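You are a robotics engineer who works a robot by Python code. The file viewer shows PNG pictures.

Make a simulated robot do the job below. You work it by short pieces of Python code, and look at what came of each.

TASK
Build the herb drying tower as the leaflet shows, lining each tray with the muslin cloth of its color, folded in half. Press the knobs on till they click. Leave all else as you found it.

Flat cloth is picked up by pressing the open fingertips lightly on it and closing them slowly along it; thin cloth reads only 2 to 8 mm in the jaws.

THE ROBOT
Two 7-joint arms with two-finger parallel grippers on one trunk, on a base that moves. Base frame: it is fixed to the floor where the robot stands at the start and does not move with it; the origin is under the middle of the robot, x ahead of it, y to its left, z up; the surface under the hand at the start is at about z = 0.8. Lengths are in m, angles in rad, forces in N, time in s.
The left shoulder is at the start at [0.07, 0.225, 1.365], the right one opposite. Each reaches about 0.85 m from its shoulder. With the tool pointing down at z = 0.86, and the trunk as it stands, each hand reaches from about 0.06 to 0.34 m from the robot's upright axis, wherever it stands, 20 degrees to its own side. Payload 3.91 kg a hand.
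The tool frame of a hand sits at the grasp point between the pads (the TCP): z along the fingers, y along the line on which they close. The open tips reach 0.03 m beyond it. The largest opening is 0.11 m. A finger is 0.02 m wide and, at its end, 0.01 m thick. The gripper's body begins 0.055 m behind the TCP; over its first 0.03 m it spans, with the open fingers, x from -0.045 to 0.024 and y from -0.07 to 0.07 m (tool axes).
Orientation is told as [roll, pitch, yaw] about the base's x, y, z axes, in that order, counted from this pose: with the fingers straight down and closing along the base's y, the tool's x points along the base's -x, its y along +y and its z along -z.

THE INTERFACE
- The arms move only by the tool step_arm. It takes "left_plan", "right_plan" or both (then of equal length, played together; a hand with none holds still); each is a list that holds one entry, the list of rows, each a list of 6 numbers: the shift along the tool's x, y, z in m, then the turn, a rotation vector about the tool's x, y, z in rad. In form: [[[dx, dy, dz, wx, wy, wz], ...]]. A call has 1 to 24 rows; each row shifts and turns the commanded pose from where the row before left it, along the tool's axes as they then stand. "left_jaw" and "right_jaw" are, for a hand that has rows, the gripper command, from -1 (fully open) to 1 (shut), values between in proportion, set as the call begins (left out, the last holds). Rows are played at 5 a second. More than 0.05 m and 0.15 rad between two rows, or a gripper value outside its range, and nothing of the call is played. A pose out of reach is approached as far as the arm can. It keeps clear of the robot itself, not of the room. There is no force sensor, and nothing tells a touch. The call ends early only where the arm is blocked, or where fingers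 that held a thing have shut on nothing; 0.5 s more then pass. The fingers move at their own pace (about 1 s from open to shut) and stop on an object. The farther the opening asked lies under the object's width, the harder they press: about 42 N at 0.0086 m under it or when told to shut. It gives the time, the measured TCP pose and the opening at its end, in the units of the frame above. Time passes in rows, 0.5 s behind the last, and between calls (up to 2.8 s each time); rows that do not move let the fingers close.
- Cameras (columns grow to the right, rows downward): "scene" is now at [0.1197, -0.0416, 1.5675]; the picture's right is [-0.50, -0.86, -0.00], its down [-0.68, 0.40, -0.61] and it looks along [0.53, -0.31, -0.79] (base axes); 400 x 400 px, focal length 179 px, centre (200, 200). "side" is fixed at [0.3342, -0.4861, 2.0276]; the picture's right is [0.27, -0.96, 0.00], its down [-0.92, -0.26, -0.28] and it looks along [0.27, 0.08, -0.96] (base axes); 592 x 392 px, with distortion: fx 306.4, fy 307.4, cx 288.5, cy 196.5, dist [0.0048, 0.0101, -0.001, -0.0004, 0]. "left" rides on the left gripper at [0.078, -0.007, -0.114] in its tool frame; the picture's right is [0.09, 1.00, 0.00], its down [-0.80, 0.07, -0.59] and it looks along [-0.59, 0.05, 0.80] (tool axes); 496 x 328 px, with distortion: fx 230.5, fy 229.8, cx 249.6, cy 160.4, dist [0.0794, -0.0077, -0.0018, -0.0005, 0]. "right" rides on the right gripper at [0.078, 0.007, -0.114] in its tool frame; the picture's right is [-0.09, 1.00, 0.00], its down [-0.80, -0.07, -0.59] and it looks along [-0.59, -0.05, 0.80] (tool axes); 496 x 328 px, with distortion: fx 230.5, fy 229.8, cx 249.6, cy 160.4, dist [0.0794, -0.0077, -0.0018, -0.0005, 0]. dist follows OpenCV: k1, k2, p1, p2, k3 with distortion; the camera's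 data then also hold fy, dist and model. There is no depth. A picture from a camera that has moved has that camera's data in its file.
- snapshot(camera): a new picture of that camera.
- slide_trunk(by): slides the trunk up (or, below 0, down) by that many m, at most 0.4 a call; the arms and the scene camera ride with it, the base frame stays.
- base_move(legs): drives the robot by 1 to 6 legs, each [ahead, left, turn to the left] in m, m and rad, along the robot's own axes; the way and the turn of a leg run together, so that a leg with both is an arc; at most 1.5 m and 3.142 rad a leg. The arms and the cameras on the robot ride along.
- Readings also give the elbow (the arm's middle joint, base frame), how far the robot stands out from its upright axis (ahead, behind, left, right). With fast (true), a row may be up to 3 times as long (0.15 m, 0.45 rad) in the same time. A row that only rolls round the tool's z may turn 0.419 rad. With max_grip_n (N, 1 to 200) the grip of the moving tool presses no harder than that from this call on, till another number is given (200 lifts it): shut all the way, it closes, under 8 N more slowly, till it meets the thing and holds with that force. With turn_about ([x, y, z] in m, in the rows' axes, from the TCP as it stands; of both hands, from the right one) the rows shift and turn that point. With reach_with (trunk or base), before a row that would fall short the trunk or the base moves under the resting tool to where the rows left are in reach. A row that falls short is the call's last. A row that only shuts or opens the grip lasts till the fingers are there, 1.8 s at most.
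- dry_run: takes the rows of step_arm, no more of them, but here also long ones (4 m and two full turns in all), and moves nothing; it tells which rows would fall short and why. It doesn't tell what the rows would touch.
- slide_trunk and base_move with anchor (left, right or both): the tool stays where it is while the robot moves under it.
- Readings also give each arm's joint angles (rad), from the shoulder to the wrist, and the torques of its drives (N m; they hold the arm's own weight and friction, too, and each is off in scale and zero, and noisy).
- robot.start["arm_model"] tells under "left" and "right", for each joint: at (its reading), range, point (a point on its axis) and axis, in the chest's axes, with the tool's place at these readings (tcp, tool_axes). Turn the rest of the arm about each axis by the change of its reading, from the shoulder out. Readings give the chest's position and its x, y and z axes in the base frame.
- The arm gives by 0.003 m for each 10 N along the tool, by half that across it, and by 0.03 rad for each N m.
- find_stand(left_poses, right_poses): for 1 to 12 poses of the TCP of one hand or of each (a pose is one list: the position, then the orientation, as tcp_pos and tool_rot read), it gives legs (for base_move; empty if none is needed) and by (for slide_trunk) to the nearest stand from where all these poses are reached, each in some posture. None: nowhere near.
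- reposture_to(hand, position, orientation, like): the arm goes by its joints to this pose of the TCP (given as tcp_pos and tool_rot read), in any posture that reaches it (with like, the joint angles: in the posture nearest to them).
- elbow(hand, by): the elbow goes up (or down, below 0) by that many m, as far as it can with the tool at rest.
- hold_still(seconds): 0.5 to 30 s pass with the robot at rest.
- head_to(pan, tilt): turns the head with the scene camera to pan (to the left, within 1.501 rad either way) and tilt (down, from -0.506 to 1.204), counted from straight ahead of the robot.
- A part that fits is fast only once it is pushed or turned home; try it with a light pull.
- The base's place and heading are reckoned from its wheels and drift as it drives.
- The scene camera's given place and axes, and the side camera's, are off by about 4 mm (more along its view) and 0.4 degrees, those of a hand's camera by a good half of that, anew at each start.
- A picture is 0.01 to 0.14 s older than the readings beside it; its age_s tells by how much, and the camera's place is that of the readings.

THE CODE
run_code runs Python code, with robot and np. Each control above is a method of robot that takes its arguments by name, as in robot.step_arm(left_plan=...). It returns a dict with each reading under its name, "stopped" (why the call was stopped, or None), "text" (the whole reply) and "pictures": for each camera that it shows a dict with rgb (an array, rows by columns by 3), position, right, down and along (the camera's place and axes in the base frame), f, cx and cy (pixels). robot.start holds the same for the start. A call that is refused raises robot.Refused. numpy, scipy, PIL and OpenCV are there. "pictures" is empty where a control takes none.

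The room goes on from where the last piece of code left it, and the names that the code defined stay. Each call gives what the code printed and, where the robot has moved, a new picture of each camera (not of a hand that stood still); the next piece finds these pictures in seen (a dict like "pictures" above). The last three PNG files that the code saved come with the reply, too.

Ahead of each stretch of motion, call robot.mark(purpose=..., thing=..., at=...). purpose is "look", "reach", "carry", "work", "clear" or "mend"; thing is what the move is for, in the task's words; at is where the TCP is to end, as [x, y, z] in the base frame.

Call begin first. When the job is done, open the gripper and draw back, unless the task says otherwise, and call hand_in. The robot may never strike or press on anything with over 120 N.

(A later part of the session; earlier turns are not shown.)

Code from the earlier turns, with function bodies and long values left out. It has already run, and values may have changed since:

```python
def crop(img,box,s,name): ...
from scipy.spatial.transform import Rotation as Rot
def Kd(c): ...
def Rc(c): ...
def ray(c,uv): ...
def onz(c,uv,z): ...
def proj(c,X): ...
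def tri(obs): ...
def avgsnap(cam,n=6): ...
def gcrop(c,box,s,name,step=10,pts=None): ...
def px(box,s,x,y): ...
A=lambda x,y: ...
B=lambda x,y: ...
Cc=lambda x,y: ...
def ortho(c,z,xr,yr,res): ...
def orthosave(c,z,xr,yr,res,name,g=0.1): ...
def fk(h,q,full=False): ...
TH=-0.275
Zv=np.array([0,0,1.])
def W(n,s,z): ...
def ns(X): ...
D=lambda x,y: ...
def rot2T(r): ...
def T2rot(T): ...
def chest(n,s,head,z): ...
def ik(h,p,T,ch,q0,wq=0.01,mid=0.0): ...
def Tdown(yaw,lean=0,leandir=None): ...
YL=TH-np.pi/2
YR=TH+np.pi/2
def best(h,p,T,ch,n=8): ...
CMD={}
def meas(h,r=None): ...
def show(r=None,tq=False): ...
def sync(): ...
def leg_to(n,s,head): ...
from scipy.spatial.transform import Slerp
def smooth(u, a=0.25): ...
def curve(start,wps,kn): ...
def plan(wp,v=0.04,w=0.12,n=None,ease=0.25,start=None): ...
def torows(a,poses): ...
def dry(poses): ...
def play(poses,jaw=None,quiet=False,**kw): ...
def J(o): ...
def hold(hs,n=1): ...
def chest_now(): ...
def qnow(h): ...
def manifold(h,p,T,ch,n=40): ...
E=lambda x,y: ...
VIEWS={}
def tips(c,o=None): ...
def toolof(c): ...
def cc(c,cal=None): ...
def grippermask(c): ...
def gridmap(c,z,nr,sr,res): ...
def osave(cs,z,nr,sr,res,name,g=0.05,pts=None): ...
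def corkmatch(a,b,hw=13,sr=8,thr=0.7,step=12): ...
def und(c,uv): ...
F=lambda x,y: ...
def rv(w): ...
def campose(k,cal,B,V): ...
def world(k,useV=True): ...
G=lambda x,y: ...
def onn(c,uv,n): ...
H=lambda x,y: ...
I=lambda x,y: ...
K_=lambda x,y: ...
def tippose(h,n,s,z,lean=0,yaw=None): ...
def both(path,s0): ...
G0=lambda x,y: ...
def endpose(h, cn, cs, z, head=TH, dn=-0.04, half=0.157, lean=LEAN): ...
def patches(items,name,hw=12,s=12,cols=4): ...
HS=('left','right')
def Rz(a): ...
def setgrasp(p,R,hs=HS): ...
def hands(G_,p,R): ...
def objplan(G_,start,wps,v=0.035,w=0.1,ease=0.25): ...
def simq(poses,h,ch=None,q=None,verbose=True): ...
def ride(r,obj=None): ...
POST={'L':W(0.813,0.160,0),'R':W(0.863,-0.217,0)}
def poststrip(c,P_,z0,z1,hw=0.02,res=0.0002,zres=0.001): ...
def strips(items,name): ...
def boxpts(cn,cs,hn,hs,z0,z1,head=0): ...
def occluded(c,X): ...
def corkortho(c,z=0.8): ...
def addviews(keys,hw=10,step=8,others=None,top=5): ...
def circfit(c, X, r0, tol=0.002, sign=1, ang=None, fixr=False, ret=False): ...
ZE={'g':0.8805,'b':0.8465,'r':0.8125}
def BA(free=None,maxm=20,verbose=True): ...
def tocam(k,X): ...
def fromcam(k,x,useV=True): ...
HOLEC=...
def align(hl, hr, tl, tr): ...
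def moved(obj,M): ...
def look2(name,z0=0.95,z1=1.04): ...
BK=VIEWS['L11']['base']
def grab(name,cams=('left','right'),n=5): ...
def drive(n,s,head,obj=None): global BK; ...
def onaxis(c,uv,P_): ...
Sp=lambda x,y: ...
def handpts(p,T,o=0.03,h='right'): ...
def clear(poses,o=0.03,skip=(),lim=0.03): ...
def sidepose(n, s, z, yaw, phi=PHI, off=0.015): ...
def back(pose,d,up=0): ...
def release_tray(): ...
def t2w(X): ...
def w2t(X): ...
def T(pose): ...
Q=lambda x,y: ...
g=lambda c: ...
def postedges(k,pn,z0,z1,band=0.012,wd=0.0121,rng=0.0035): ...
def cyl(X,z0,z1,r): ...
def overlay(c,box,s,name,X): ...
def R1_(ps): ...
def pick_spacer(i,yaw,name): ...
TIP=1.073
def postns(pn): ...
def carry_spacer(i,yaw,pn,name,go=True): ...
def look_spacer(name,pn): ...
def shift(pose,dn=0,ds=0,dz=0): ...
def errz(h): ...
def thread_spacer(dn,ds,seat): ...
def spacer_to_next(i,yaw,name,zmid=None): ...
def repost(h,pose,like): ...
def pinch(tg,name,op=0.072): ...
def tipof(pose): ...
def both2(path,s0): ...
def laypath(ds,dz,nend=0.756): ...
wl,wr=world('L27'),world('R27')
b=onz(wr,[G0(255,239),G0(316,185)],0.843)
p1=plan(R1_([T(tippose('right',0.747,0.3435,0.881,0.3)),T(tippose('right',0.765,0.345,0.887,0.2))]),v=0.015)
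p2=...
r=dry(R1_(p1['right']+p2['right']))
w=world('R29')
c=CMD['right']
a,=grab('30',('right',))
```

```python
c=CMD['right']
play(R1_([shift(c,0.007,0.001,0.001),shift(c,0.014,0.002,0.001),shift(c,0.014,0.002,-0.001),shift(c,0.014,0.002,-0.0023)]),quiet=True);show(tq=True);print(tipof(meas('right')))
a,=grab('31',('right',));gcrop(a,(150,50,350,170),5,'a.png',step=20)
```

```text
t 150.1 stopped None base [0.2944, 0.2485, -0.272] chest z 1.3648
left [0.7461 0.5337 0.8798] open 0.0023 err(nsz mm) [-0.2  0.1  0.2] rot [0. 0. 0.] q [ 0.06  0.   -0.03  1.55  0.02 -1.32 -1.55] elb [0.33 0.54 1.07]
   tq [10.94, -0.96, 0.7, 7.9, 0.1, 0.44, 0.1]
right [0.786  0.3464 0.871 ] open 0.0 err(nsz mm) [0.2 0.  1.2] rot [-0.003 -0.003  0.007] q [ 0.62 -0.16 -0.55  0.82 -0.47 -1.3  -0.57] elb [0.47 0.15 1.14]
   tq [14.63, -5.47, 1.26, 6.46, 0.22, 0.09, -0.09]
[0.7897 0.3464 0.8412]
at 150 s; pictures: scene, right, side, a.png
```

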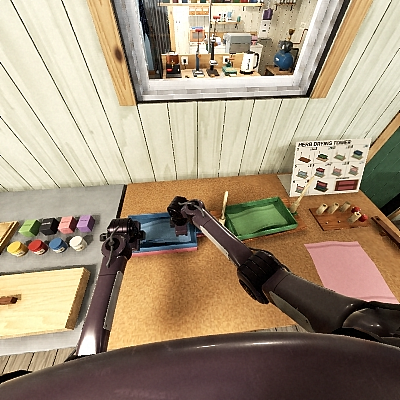

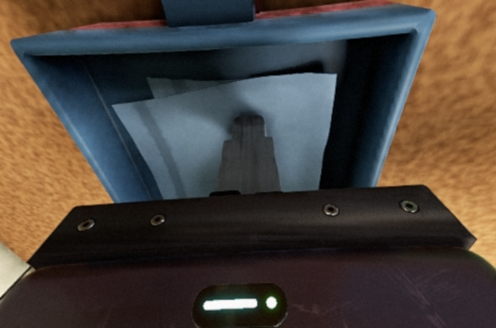

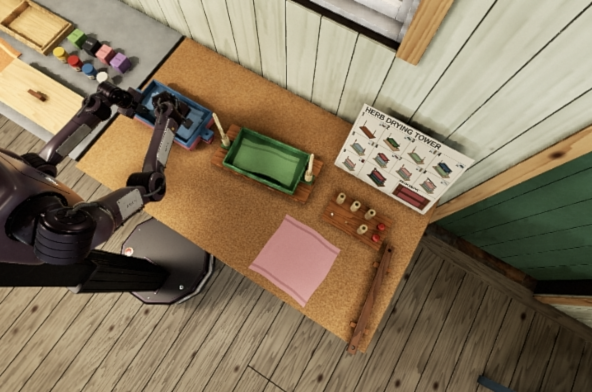

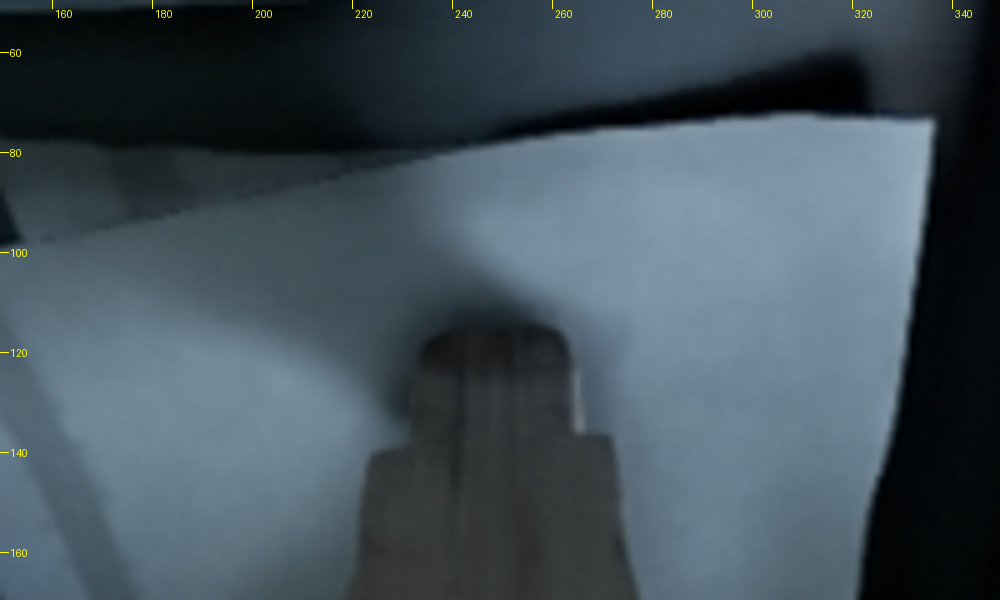

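```python
c=CMD['right']
play(R1_([shift(c,0,0,0.0007),shift(c,-0.003,-0.0005,0.0007),shift(c,-0.006,-0.001,0.0007),shift(c,-0.009,-0.0015,0.0007),shift(c,-0.012,-0.002,0.0007)]),quiet=True);show(tq=True)
a,b=grab('32');gcrop(b,(0,0,496,220),2.5,'a.png',step=20)
osave([world('R31'),world('R32')],0.841,(0.70,0.91),(0.27,0.45),0.0003,'b.png',g=0.02)
```

```text
t 151.5 stopped None base [0.2944, 0.2485, -0.272] chest z 1.3647
left [0.7463 0.5336 0.8796] open 0.0023 err(nsz mm) [-0.   0.1  0. ] rot [0. 0. 0.] q [ 0.07  0.   -0.03  1.55  0.02 -1.32 -1.56] elb [0.33 0.54 1.07]
   tq [10.81, -0.29, 0.49, 8.7, 0.1, 0.3, 0.13]
right [0.7741 0.3449 0.8713] open 0.0 err(nsz mm) [0.4 0.5 0.8] rot [-0.004 -0.005  0.007] q [ 0.57 -0.14 -0.55  0.91 -0.48 -1.32 -0.55] elb [0.46 0.15 1.12]
   tq [14.19, -5.09, 1.87, 7.62, 0.04, -0.05, -0.06]
at 151 s; pictures: scene, right, side, a.png, b.png
```

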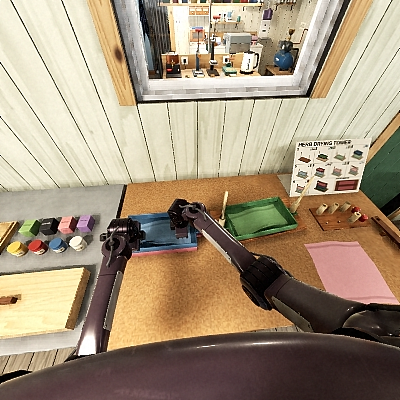

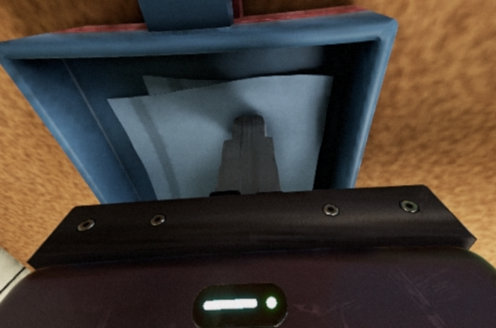

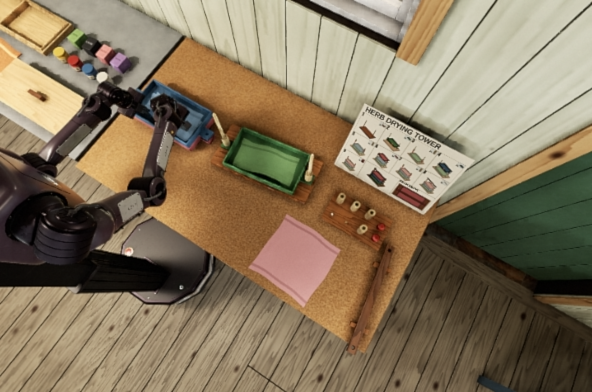

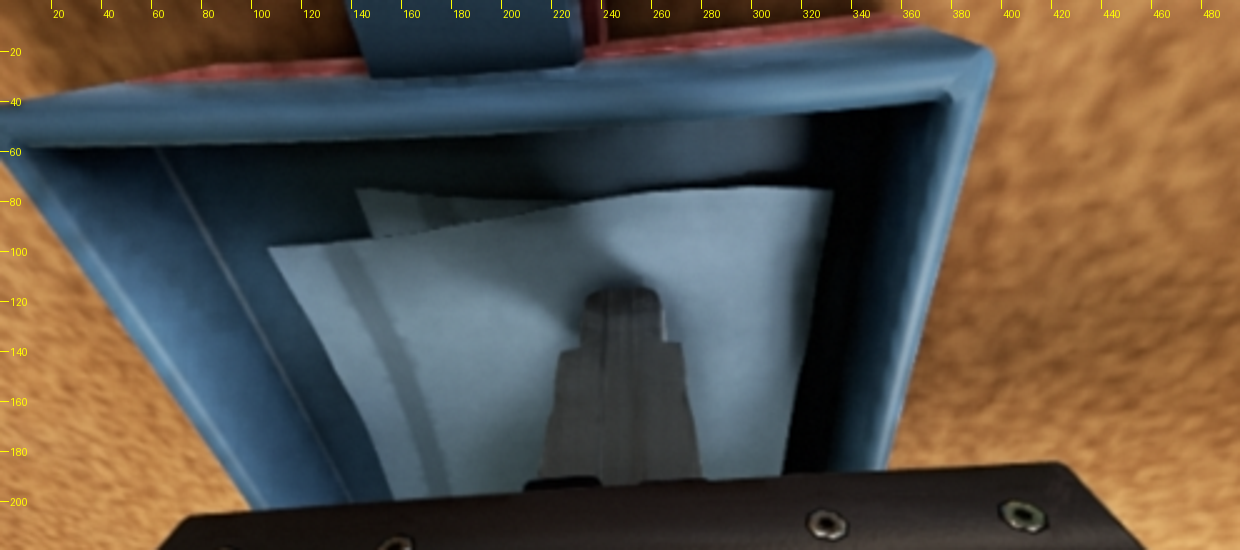

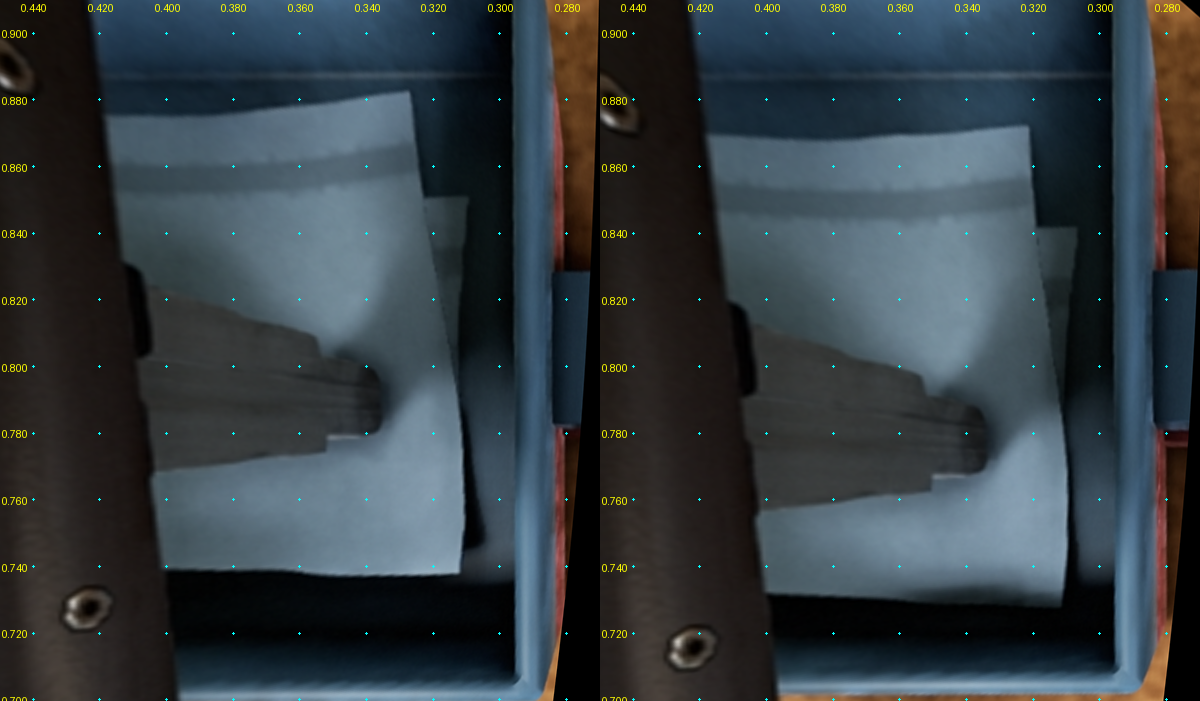

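```python
sync()
wp={'left':[T(tippose('left',0.747,0.534,0.881,0.3)),T(tippose('left',0.748,0.538,0.915,0.33))],'right':[shift(CMD['right'],0,0,0.035),T(tippose('right',0.765,0.338,0.915,0.2))]}
pp=plan(wp,v=0.02);r=dry(pp)
robot.mark(purpose='clear',thing='blue muslin cloth',at=wp['left'][1][0].tolist())
play({h:[CMD[h]]*3+pp[h] for h in pp},jaw={'left':J(0.019),'right':J(0.019)},max_grip_n=200)
a,b,c_=grab('33',('left','right','scene'))
osave([world('L33'),world('R33')],0.841,(0.70,0.91),(0.27,0.62),0.0005,'a.png')
gcrop(a,(100,0,496,200),3,'b.png',step=20)
```

```text
6 rows: every row is in reach
t 154.4 stopped None base [0.2944, 0.2485, -0.272] chest z 1.3647
left [0.7376 0.5392 0.9428] open 0.0193 err(nsz mm) [ 0.2  0.8 -0.6] rot [-0.006 -0.002 -0.   ] q [ 0.03  0.   -0.01  1.76 -0.   -1.45 -1.55] elb [0.32 0.54 1.07]
right [0.7579 0.3378 0.9439] open 0.0189 err(nsz mm) [-0.4 -0.6 -0.5] rot [ 0.001  0.004 -0.002] q [ 0.44 -0.11 -0.48  1.28 -0.58 -1.54 -0.5 ] elb [0.43 0.14 1.1 ]
at 154 s; pictures: scene, right, left, side, a.png, b.png
```

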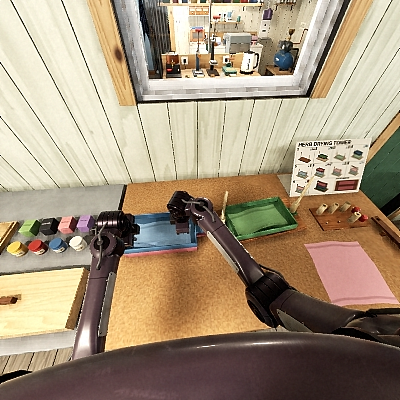

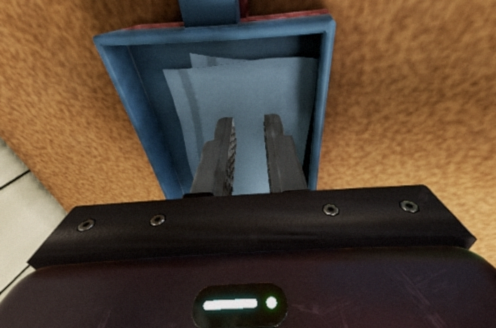

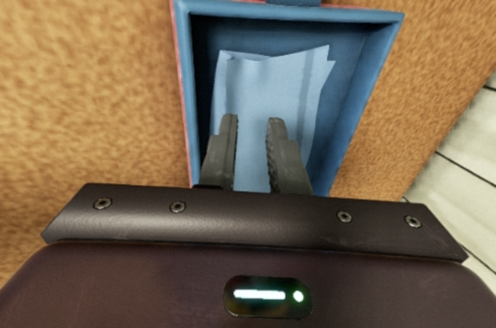

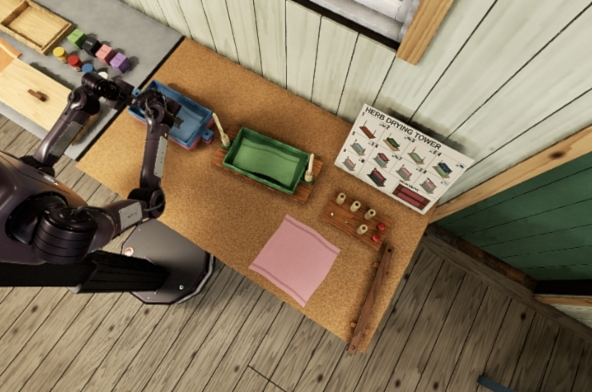

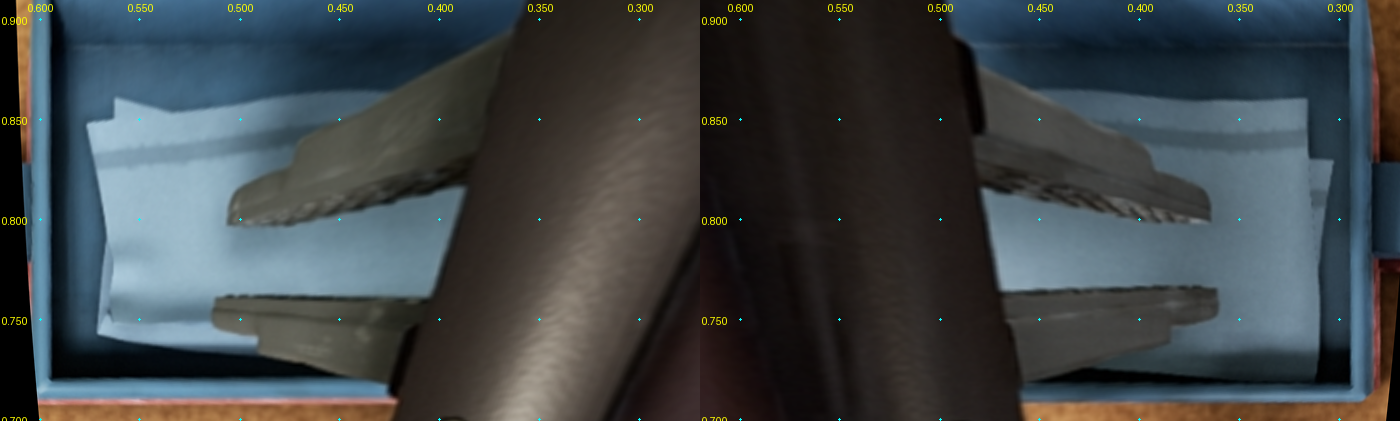

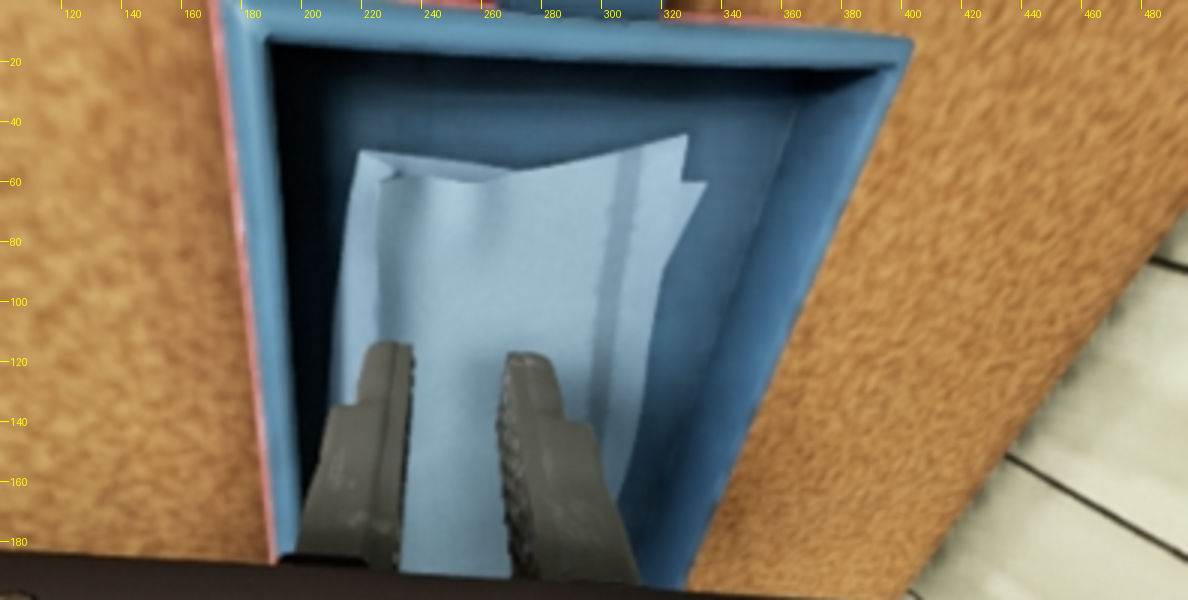

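```python
robot.mark(purpose='mend',thing='blue muslin cloth',at=T(tippose('right',0.842,0.325,0.843,0.4))[0].tolist())
pp=plan(R1_([T(tippose('right',0.848,0.334,0.885,0.38)),T(tippose('right',0.858,0.333,0.858,0.4)),T(tippose('right',0.858,0.333,0.8418,0.4))]),v=0.018,ease=0.35);r=dry(pp)
if 'every row' in r['text']:
    play(pp,jaw=1,quiet=True);show(tq=True);print(tipof(meas('right')))
    a,=grab('34',('right',));gcrop(a,(100,0,496,200),3,'a.png',step=20)
```

```text
12 rows: every row is in reach
t 157.0 stopped None base [0.2944, 0.2485, -0.272] chest z 1.3649
left [0.7366 0.5387 0.9434] open 0.0193 err(nsz mm) [-0.8  0.3  0. ] rot [-0.005 -0.004 -0.002] q [ 0.03  0.   -0.01  1.76 -0.   -1.45 -1.55] elb [0.32 0.54 1.07]
   tq [10.43, -0.77, 0.52, 7.97, 0.04, 0.49, 0.08]
right [0.8458 0.3337 0.8712] open 0.0 err(nsz mm) [0.1 0.2 1.8] rot [ 0.001  0.002 -0.004] q [ 0.7  -0.08 -0.79  0.77 -0.3  -1.02 -0.53] elb [0.49 0.13 1.15]
   tq [14.47, -4.66, 2.2, 5.51, 0.31, 0.05, -0.12]
[0.8574 0.3337 0.8435]
at 157 s; pictures: scene, right, side, a.png
```

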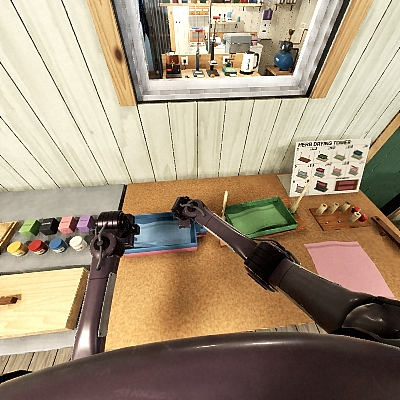

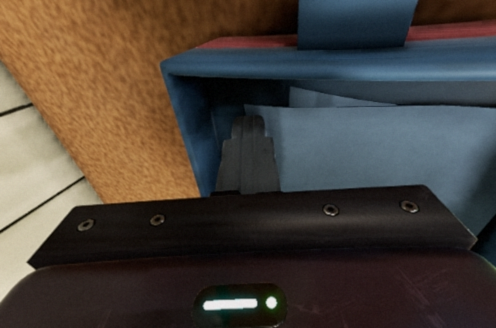

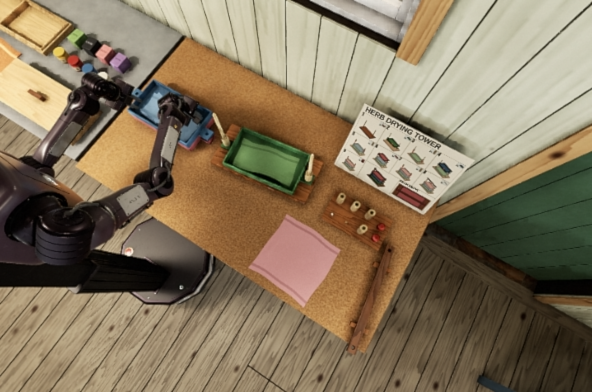

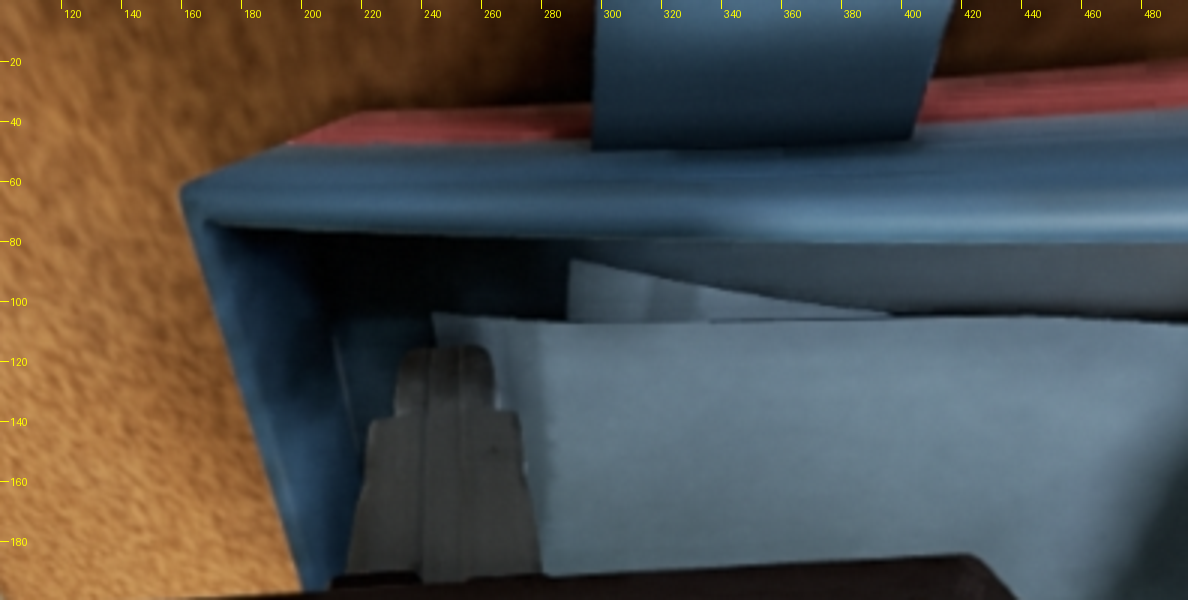

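```python
c=CMD['right']
play(R1_([shift(c,-0.017*u,-0.007*u,0.0008) for u in np.linspace(0,1,7)]),quiet=True);show(tq=True)
a,b=grab('35');gcrop(b,(100,0,496,200),3,'a.png',step=20)
osave([world('L35'),world('R35')],0.840,(0.70,0.91),(0.27,0.62),0.0005,'b.png')
```

```text
t 158.7 stopped None base [0.2944, 0.2485, -0.272] chest z 1.3647
left [0.7371 0.5386 0.9432] open 0.0193 err(nsz mm) [-0.3  0.3 -0.2] rot [-0.006 -0.003 -0.002] q [ 0.03  0.   -0.01  1.76 -0.   -1.45 -1.55] elb [0.32 0.54 1.07]
   tq [10.17, -0.08, 0.27, 8.1, 0.0, 0.32, 0.08]
right [0.8286 0.3257 0.8713] open 0.0 err(nsz mm) [-0.1 -0.7  1.1] rot [ 0.001  0.002 -0.004] q [ 0.64 -0.02 -0.79  0.91 -0.32 -1.07 -0.5 ] elb [0.48 0.11 1.13]
   tq [13.67, -3.59, 2.79, 6.18, 0.26, -0.14, -0.05]
at 159 s; pictures: scene, right, side, a.png, b.png
```

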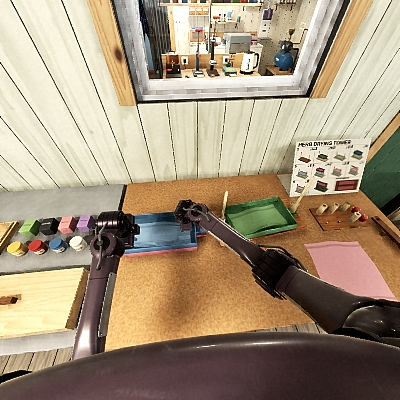

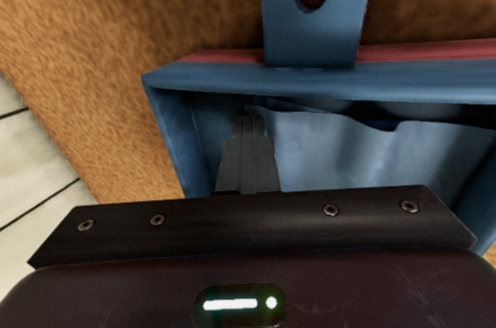

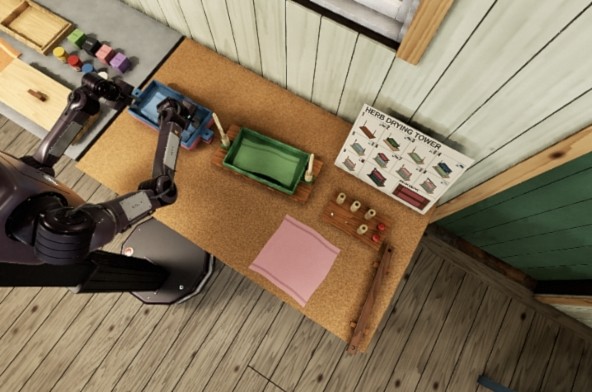

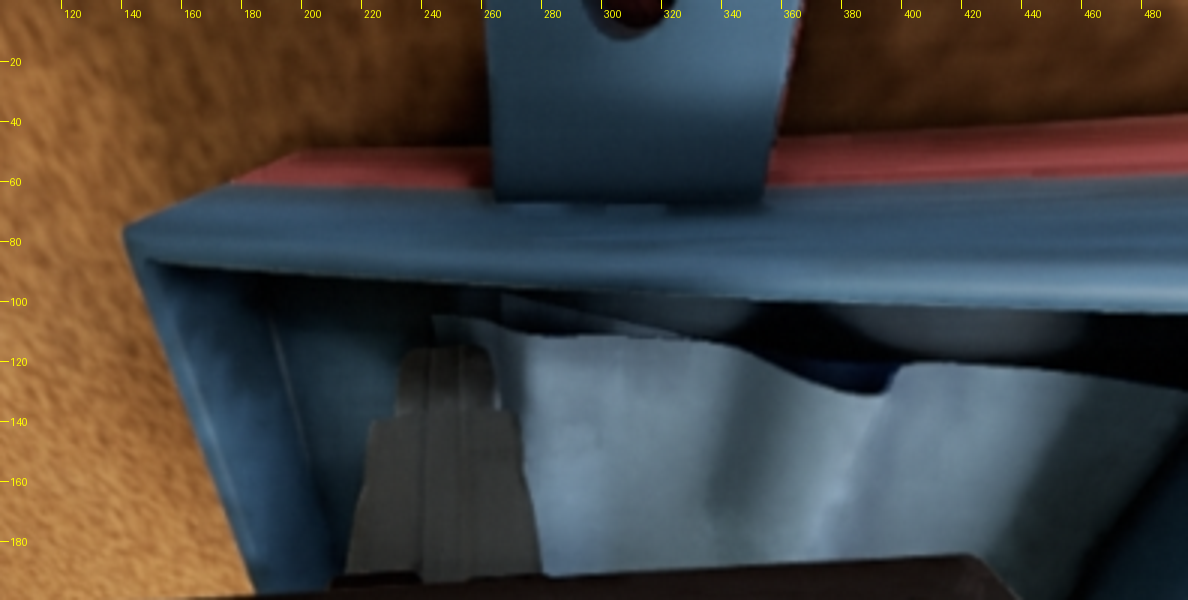

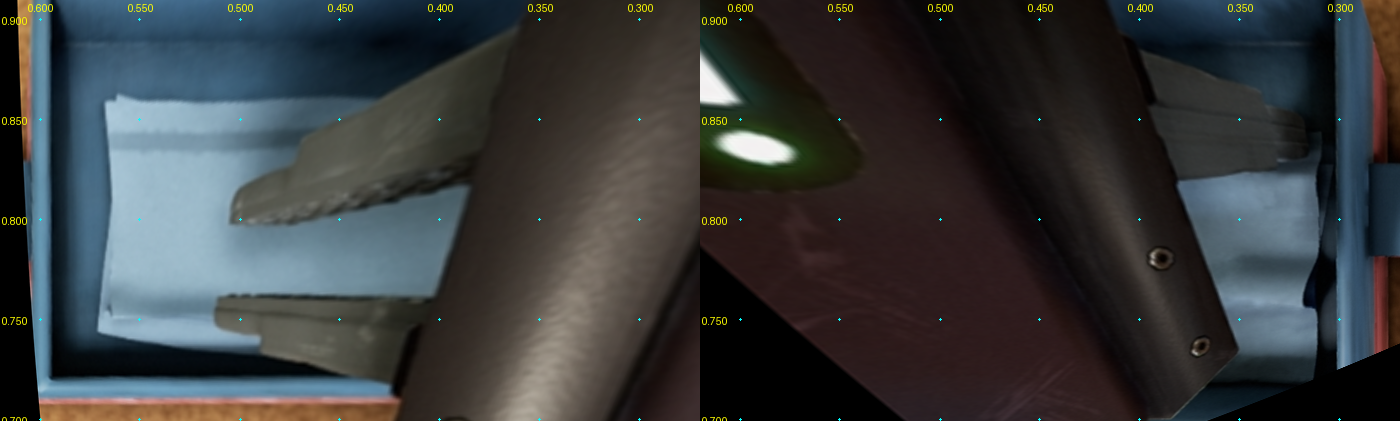

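```python
c=CMD['right']
wp={'right':[shift(c,0,0,0.035),T(tippose('right',0.79,0.315,0.905,0.42,YR-0.4)),T(endpose('right',0.804,0.4442,0.916,dn=-0.055))],
    'left':[CMD['left'],T(tippose('left',0.748,0.555,0.917,0.38,YL+0.4)),T(endpose('left',0.804,0.4442,0.916,dn=-0.055))]}
pp=plan(wp,v=0.022);r=dry(pp);clear(pp,0.016,skip=('stack','stackears'))
if 'every row' in r['text']:
    robot.mark(purpose='reach',thing='blue tray',at=T(endpose('left',0.804,0.4442,0.8515))[0].tolist())
    play({h:pp[h][:4] for h in pp},quiet=True)
    play({h:pp[h][4:] for h in pp},jaw=J(0.016))
    a,b,c_=grab('36',('left','right','scene'))
    gcrop(a,(0,0,340,160),3.5,'a.png',step=20);gcrop(b,(160,0,496,160),3.5,'b.png',step=20)
    osave([world('L36'),world('R36')],0.840,(0.70,0.91),(0.27,0.62),0.0005,'c.png')
```

```text
20 rows: every row is in reach
right clear {}
left clear {}
t 164.9 stopped None base [0.2944, 0.2485, -0.272] chest z 1.3645
left [0.7321 0.6016 0.9409] open 0.0164 err(nsz mm) [-0.2  0.1 -0.7] rot [ 0.002 -0.001 -0.002] q [-0.07 -0.15  0.27  1.84 -0.09 -1.2  -0.22] elb [0.29 0.5  1.07]
right [0.7321 0.2871 0.9414] open 0.016 err(nsz mm) [-0.6 -0.5 -0.2] rot [ 0.002 -0.001 -0.002] q [ 0.21  0.18 -0.81  1.67  0.44 -1.27  0.39] elb [0.36 0.05 1.08]
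at 165 s; pictures: scene, right, left, side, a.png, b.png, c.png
```

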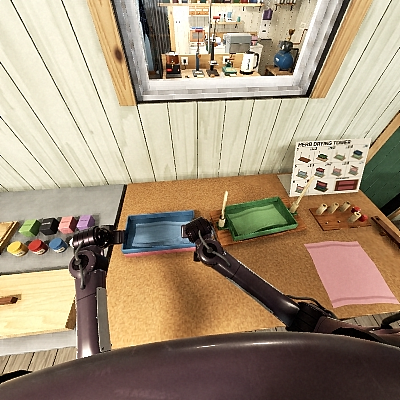

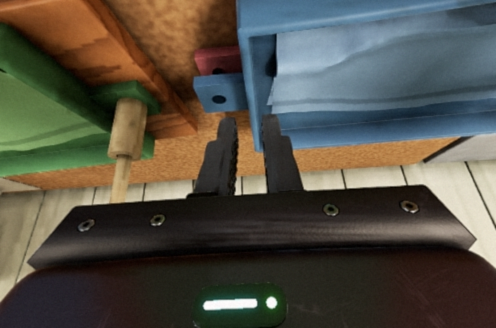

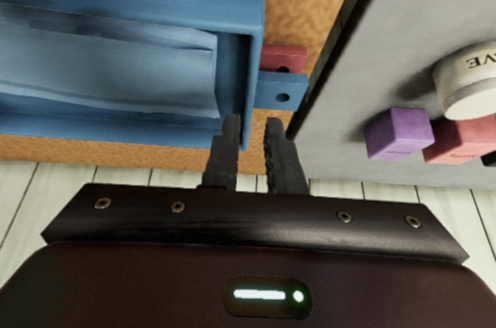

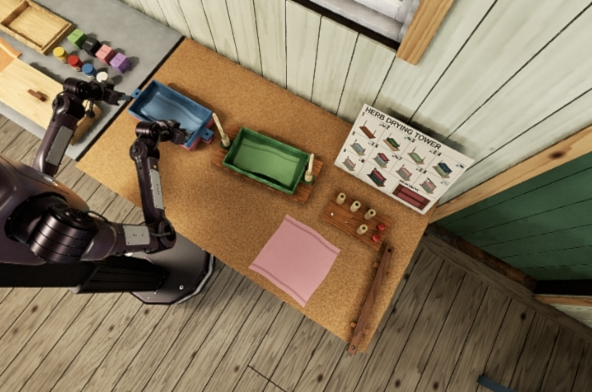

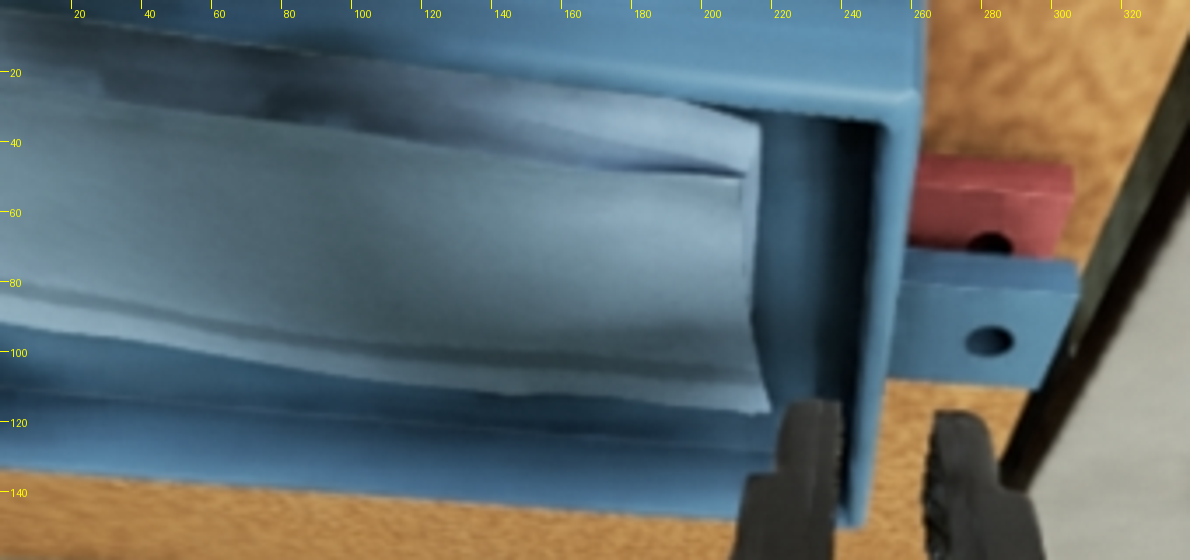

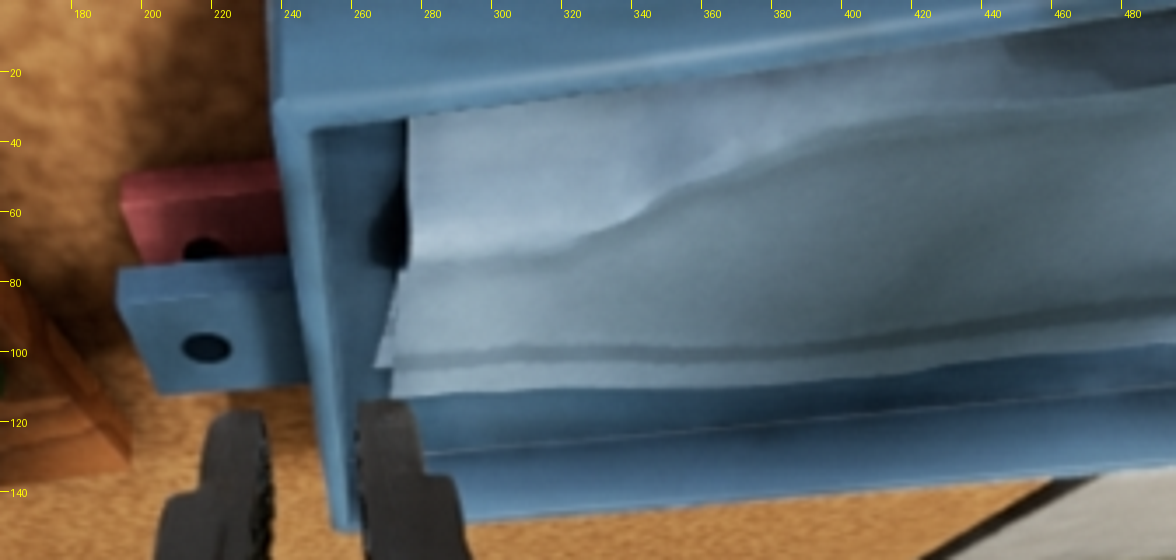

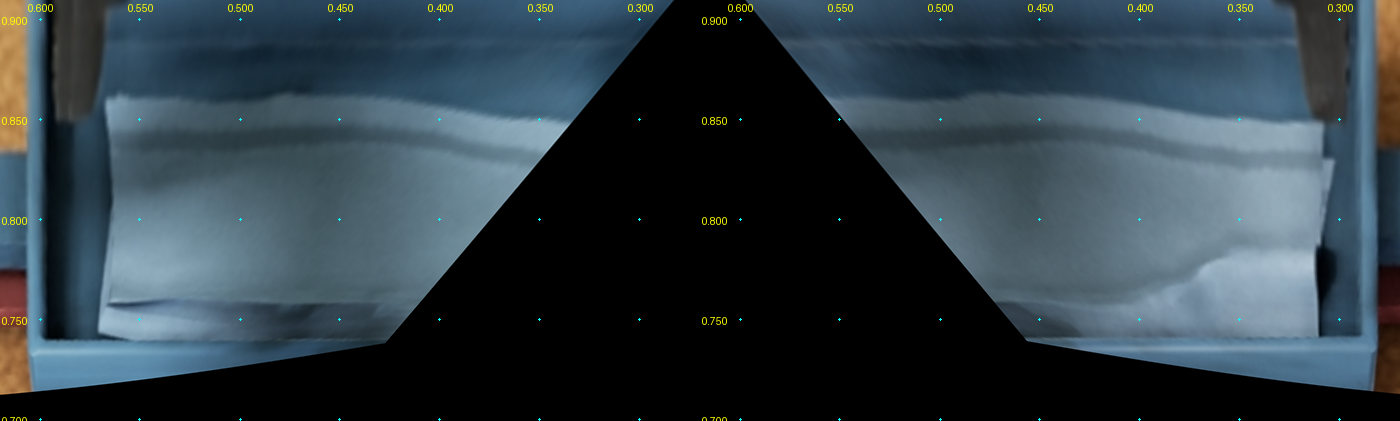

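```python
ANG={'left':(0.3,2.8),'right':(-2.8,-0.3)}
def grasp_tray(t,pre,name):
    addviews(['L'+pre,'R'+pre]);BA()
    hl=circfit(world('L'+pre),W(0.8033,0.6348,ZE[t]),0.007,tol=0.003)[0];hr=circfit(world('R'+pre),W(0.8049,0.2535,ZE[t]),0.007,tol=0.003)[0]
    print('holes',ns(hl),ns(hr));c=ns((hl+hr)/2);d=ns(hl-hr);hd=TH-np.arctan2(d[0],d[1]);zt=ZE[t]+0.005
    wp={h:[T(endpose(h,c[0],c[1],zt+0.03,hd,dn=-0.045)),T(endpose(h,c[0],c[1],zt,hd))] for h in HS}
    pp=plan(wp,v=0.015);r=dry(pp)
    if 'every row' not in r['text']: return
    play(pp,quiet=True);play(hold(HS,1),jaw=1,max_grip_n=200)
    grab(name)
    for h,X in(('left',hl),('right',hr)):
        k=h[0].upper()+name;Y=circfit(world(k),X,0.007,ang=ANG[h],fixr=True)[0];print(h,ns(Y));HOLEC[h]=tocam(k,(Y+X)/2)
    return (w2t(W(c[0],c[1],ZE[t]-0.0125)),Rz(hd))
sync()
TP=grasp_tray('b','36','37');GT=setgrasp(*TP)
gcrop(VIEWS['L37'],(150,60,400,200),4,'a.png');gcrop(VIEWS['R37'],(100,60,350,200),4,'b.png')
```

```text
{('R9', 'R36'): 13, ('R26', 'R36'): 8, ('L1', 'R36'): 7, ('R2', 'R36'): 5}
rms [0.44, 0.06, 0.57, 0.54, 0.47] zt 0.8003 gap 0.0013
CAL [-0.0016 -0.0009  0.0012 -0.0041 -0.0004  0.0024] [ 0.0002 -0.0007  0.0044 -0.0004  0.0016 -0.0007]
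B {(0, 0, 0): array([ 0.0021,  0.0009, -0.0023]), (0.2121, -0.061, -0.269): array([-0.0011,  0.0019, -0.0009]), (0.2943, 0.2485, -0.272): array([ 0.0005, -0.    , -0.0011])}
posts [0.8141 0.1589 0.    ] [ 0.8604 -0.2192  0.    ] dist 0.3809 [0.0004 0.0003 0.0006 0.0005]
f0 [ 0.8533 -0.3762  0.8704] sd [0.001  0.0009 0.0009]
holes [0.803  0.6345 0.8465] [0.8048 0.2536 0.8465]
6 rows: every row is in reach
t 167.3 stopped None base [0.2944, 0.2485, -0.272] chest z 1.3645
left [0.7468 0.6006 0.8772] open 0.0065 err(nsz mm) [ 0.1 -0.6  0.1] rot [-0.001 -0.005  0.002] q [-0.04 -0.13  0.27  1.62 -0.08 -1.01 -0.22] elb [0.3  0.51 1.07]
right [0.7486 0.2878 0.8773] open 0.0065 err(nsz mm) [0.1 0.6 0.2] rot [0.001 0.004 0.   ] q [ 0.19  0.1  -0.74  1.44  0.36 -1.08  0.4 ] elb [0.36 0.08 1.07]
left [0.8033 0.6347 0.8465]
right [0.8053 0.2531 0.8465]
at 167 s; pictures: scene, right, left, side, a.png, b.png
```

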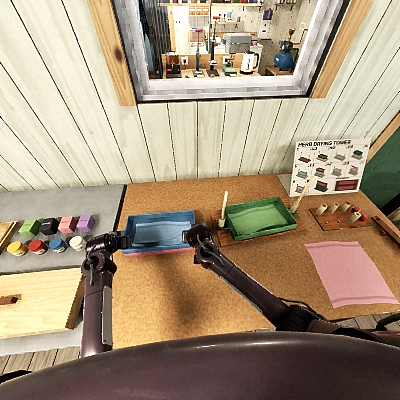

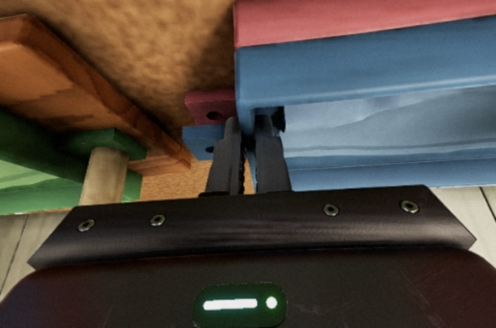

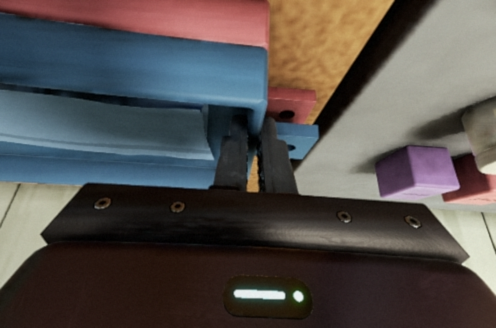

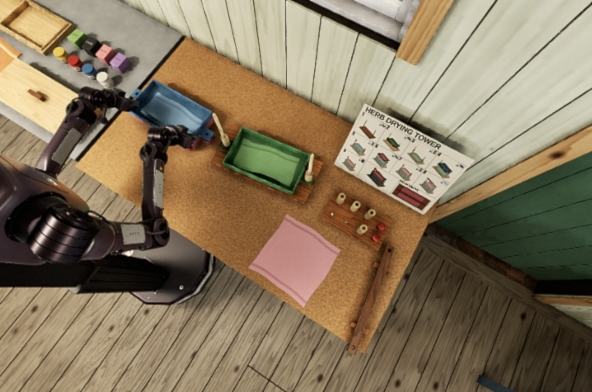

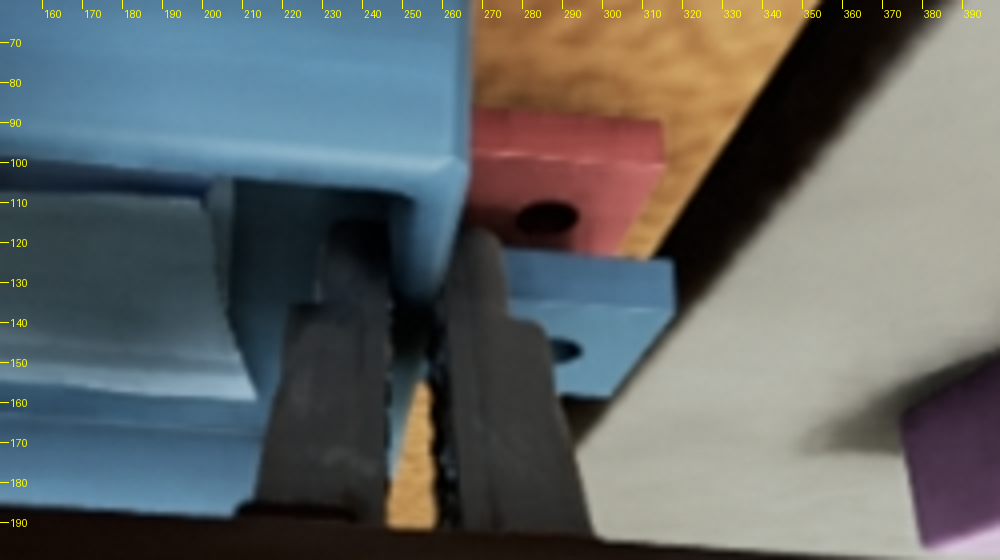

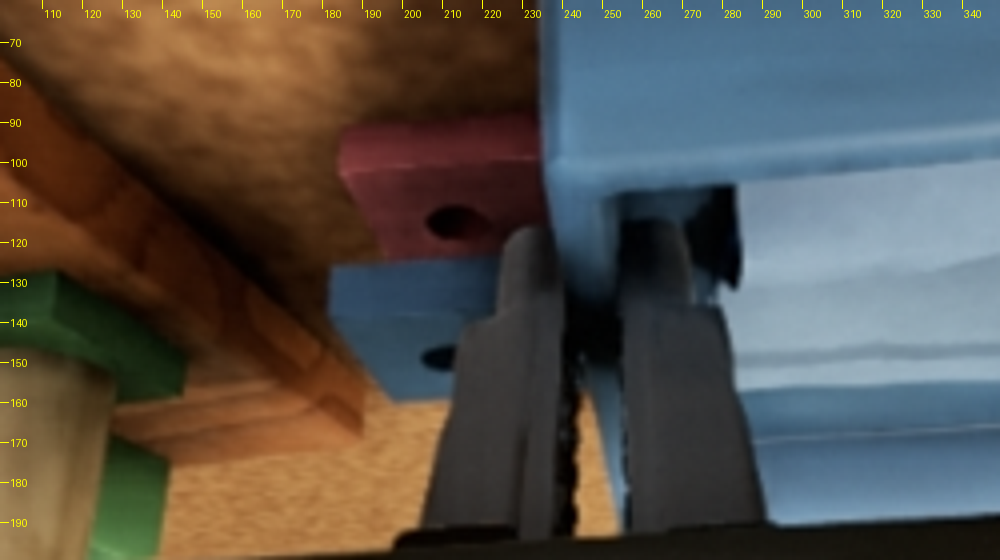

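```python
def tray_to_tower(name):
    global TP
    TP=ride(robot.slide_trunk(by=0.075),TP)
    s_r=ns(np.r_[BK[:2],0])[1]
    wps=[(W(0.795,0.43,1.03),Rz(TH)),(W(0.775,0.385,1.105),Rz(TH+0.04)),(W(0.76,s_r-0.02,1.112),Rz(TH+0.09))]
    pp=objplan(GT,TP,wps,v=0.03);r=dry(pp);clear(pp,0.007,skip=('stack','stackears'))
    if 'every row' not in r['text']: return
    play(pp,quiet=True);TP=wps[-1]
    TP=drive(0.225,0.005,TH,TP)
    grab(name+'a');addviews(['L'+name+'a','R'+name+'a']);BA()
    hl,hr=fromcam('L'+name+'a',HOLEC['left']),fromcam('R'+name+'a',HOLEC['right'])
    tgt=moved(TP,align(hl,hr,POST['L']+1.108*Zv,POST['R']+1.108*Zv))
    mid=(0.25*TP[0]+0.75*tgt[0],Slerp([0,1],Rot.from_matrix([TP[1],tgt[1]]))(0.75).as_matrix());mid[0][2]=1.108
    pp=objplan(GT,TP,[mid,tgt],v=0.018,w=0.03);r=dry(pp)
    if 'every row' not in r['text']: return
    play(pp);TP=tgt
    look2(name,0.96,1.04);BA()
    hl,hr=fromcam('L'+name,HOLEC['left']),fromcam('R'+name,HOLEC['right']);print('off mm',ns(hl-POST['L'])*1000,ns(hr-POST['R'])*1000)
    for h,k,X,pn,box in(('left','L'+name,hl,'L',(250,80,330,170)),('right','R'+name,hr,'R',(170,80,250,170))):
        overlay(world(k),box,8,k[0]+'.png',np.vstack([cyl(X,X[2],X[2],0.007),cyl(POST[pn],TIP,TIP,0.003),cyl(POST[pn],TIP-0.006,TIP-0.02,0.006)]))
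    return hl,hr
robot.mark(purpose='carry',thing='blue tray',at=hands(GT,W(0.837,-0.03,0.899),Rz(TH+0.122))['left'][0].tolist())
hl,hr=tray_to_tower('38')
```

```text
t 168.8 stopped None base [0.2943, 0.2485, -0.272] chest z 1.4398
left [0.7473 0.6011 0.9517] open 0.0065 err(nsz mm) [ 0.3 -0.1 -0.5] rot [-0.001 -0.002 -0.001] q [-0.03 -0.14  0.27  1.62 -0.07 -1.02 -0.24] elb [0.3  0.51 1.14]
right [0.7488 0.2883 0.9512] open 0.0065 err(nsz mm) [-0.1  1.  -1. ] rot [ 0.004  0.006 -0.001] q [ 0.19  0.09 -0.73  1.44  0.36 -1.08  0.39] elb [0.36 0.08 1.15]
14 rows: every row is in reach
left clear {}
right clear {}
t 188.1 stopped None base [0.2154, -0.0646, -0.286] chest z 1.4398
left [0.6971 0.1242 1.155 ] open 0.0065 err(nsz mm) [-1.1 -0.9 -0.1] rot [ 0.001  0.002 -0.001] q [ 0.1   0.35 -0.52  2.2   0.16 -1.66  0.53] elb [0.34 0.32 1.16]
right [ 0.7245 -0.1877  1.1551] open 0.0063 err(nsz mm) [-0.3  0.1  0.2] rot [ 0.003  0.003 -0.003] q [ 0.02  0.08 -0.21  2.14  0.33 -1.6  -0.18] elb [ 0.32 -0.25  1.14]
{('L11', 'L38a'): 854, ('L12', 'L38a'): 805, ('L13', 'L38a'): 784, ('R26', 'L38a'): 450, ('L26', 'L38a'): 314, ('R11', 'R38a'): 29}
rms [0.44, 0.09, 0.57, 0.55, 0.46] zt 0.8004 gap 0.0013
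CAL [-0.0016 -0.0009  0.0013 -0.004  -0.0005  0.0024] [ 0.0002 -0.0007  0.0044 -0.0005  0.0016 -0.0006]
B {(0.2154, -0.0646, -0.286): array([ 0.0004,  0.0028, -0.0008])}
posts [0.814  0.1589 0.    ] [ 0.8604 -0.2192  0.    ] dist 0.3809 [0.0004 0.0003 0.0006 0.0005]
f0 [ 0.8532 -0.3761  0.8704] sd [0.001  0.0009 0.0009]
6 rows: every row is in reach
t 189.8 stopped None base [0.2154, -0.0646, -0.286] chest z 1.4398
left [0.7624 0.1176 1.1388] open 0.0065 err(nsz mm) [-2.   0.3 -0.6] rot [ 0.002  0.002 -0.001] q [ 0.25  0.26 -0.51  1.95  0.15 -1.6   0.51] elb [0.38 0.29 1.16]
right [ 0.8009 -0.1932  1.1388] open 0.0063 err(nsz mm) [-0.9  1.3  0.2] rot [ 0.004  0.003 -0.003] q [ 0.21 -0.06 -0.09  1.86  0.26 -1.52 -0.31] elb [ 0.37 -0.21  1.15]
{('L38a', 'L38'): 933, ('L12', 'L38'): 811, ('L13', 'L38'): 788, ('L11', 'L38'): 734, ('R26', 'L38'): 324}
L38 L [0.6 0.6 0.2 0.2 0.2 0.2] [11.6 11.6 12.8 12.8 12.4 12.4]
R38 R [-0.1 -0.1 -0.2 -0.1  0.   0.1] [12.2 12.2 12.  12.2 12.  12.2]
rms [0.45, 0.08, 0.57, 0.53, 0.45] zt 0.8004 gap 0.0013
CAL [-0.0016 -0.0009  0.0012 -0.0039 -0.0005  0.0025] [ 0.0002 -0.0007  0.0044 -0.0005  0.0016 -0.0006]
B {(0.2154, -0.0646, -0.286): array([ 0.0007,  0.0027, -0.0009])}
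posts [0.814  0.1589 0.    ] [ 0.8603 -0.2192  0.    ] dist 0.3809 [0.0004 0.0003 0.0006 0.0005]
f0 [ 0.8532 -0.3761  0.8705] sd [0.001  0.0009 0.0009]
off mm [  -0.2549    1.1732 1107.6999] [  -0.3075    1.0152 1107.8493]
at 190 s; pictures: scene, right, left, side, L.png, R.png
```

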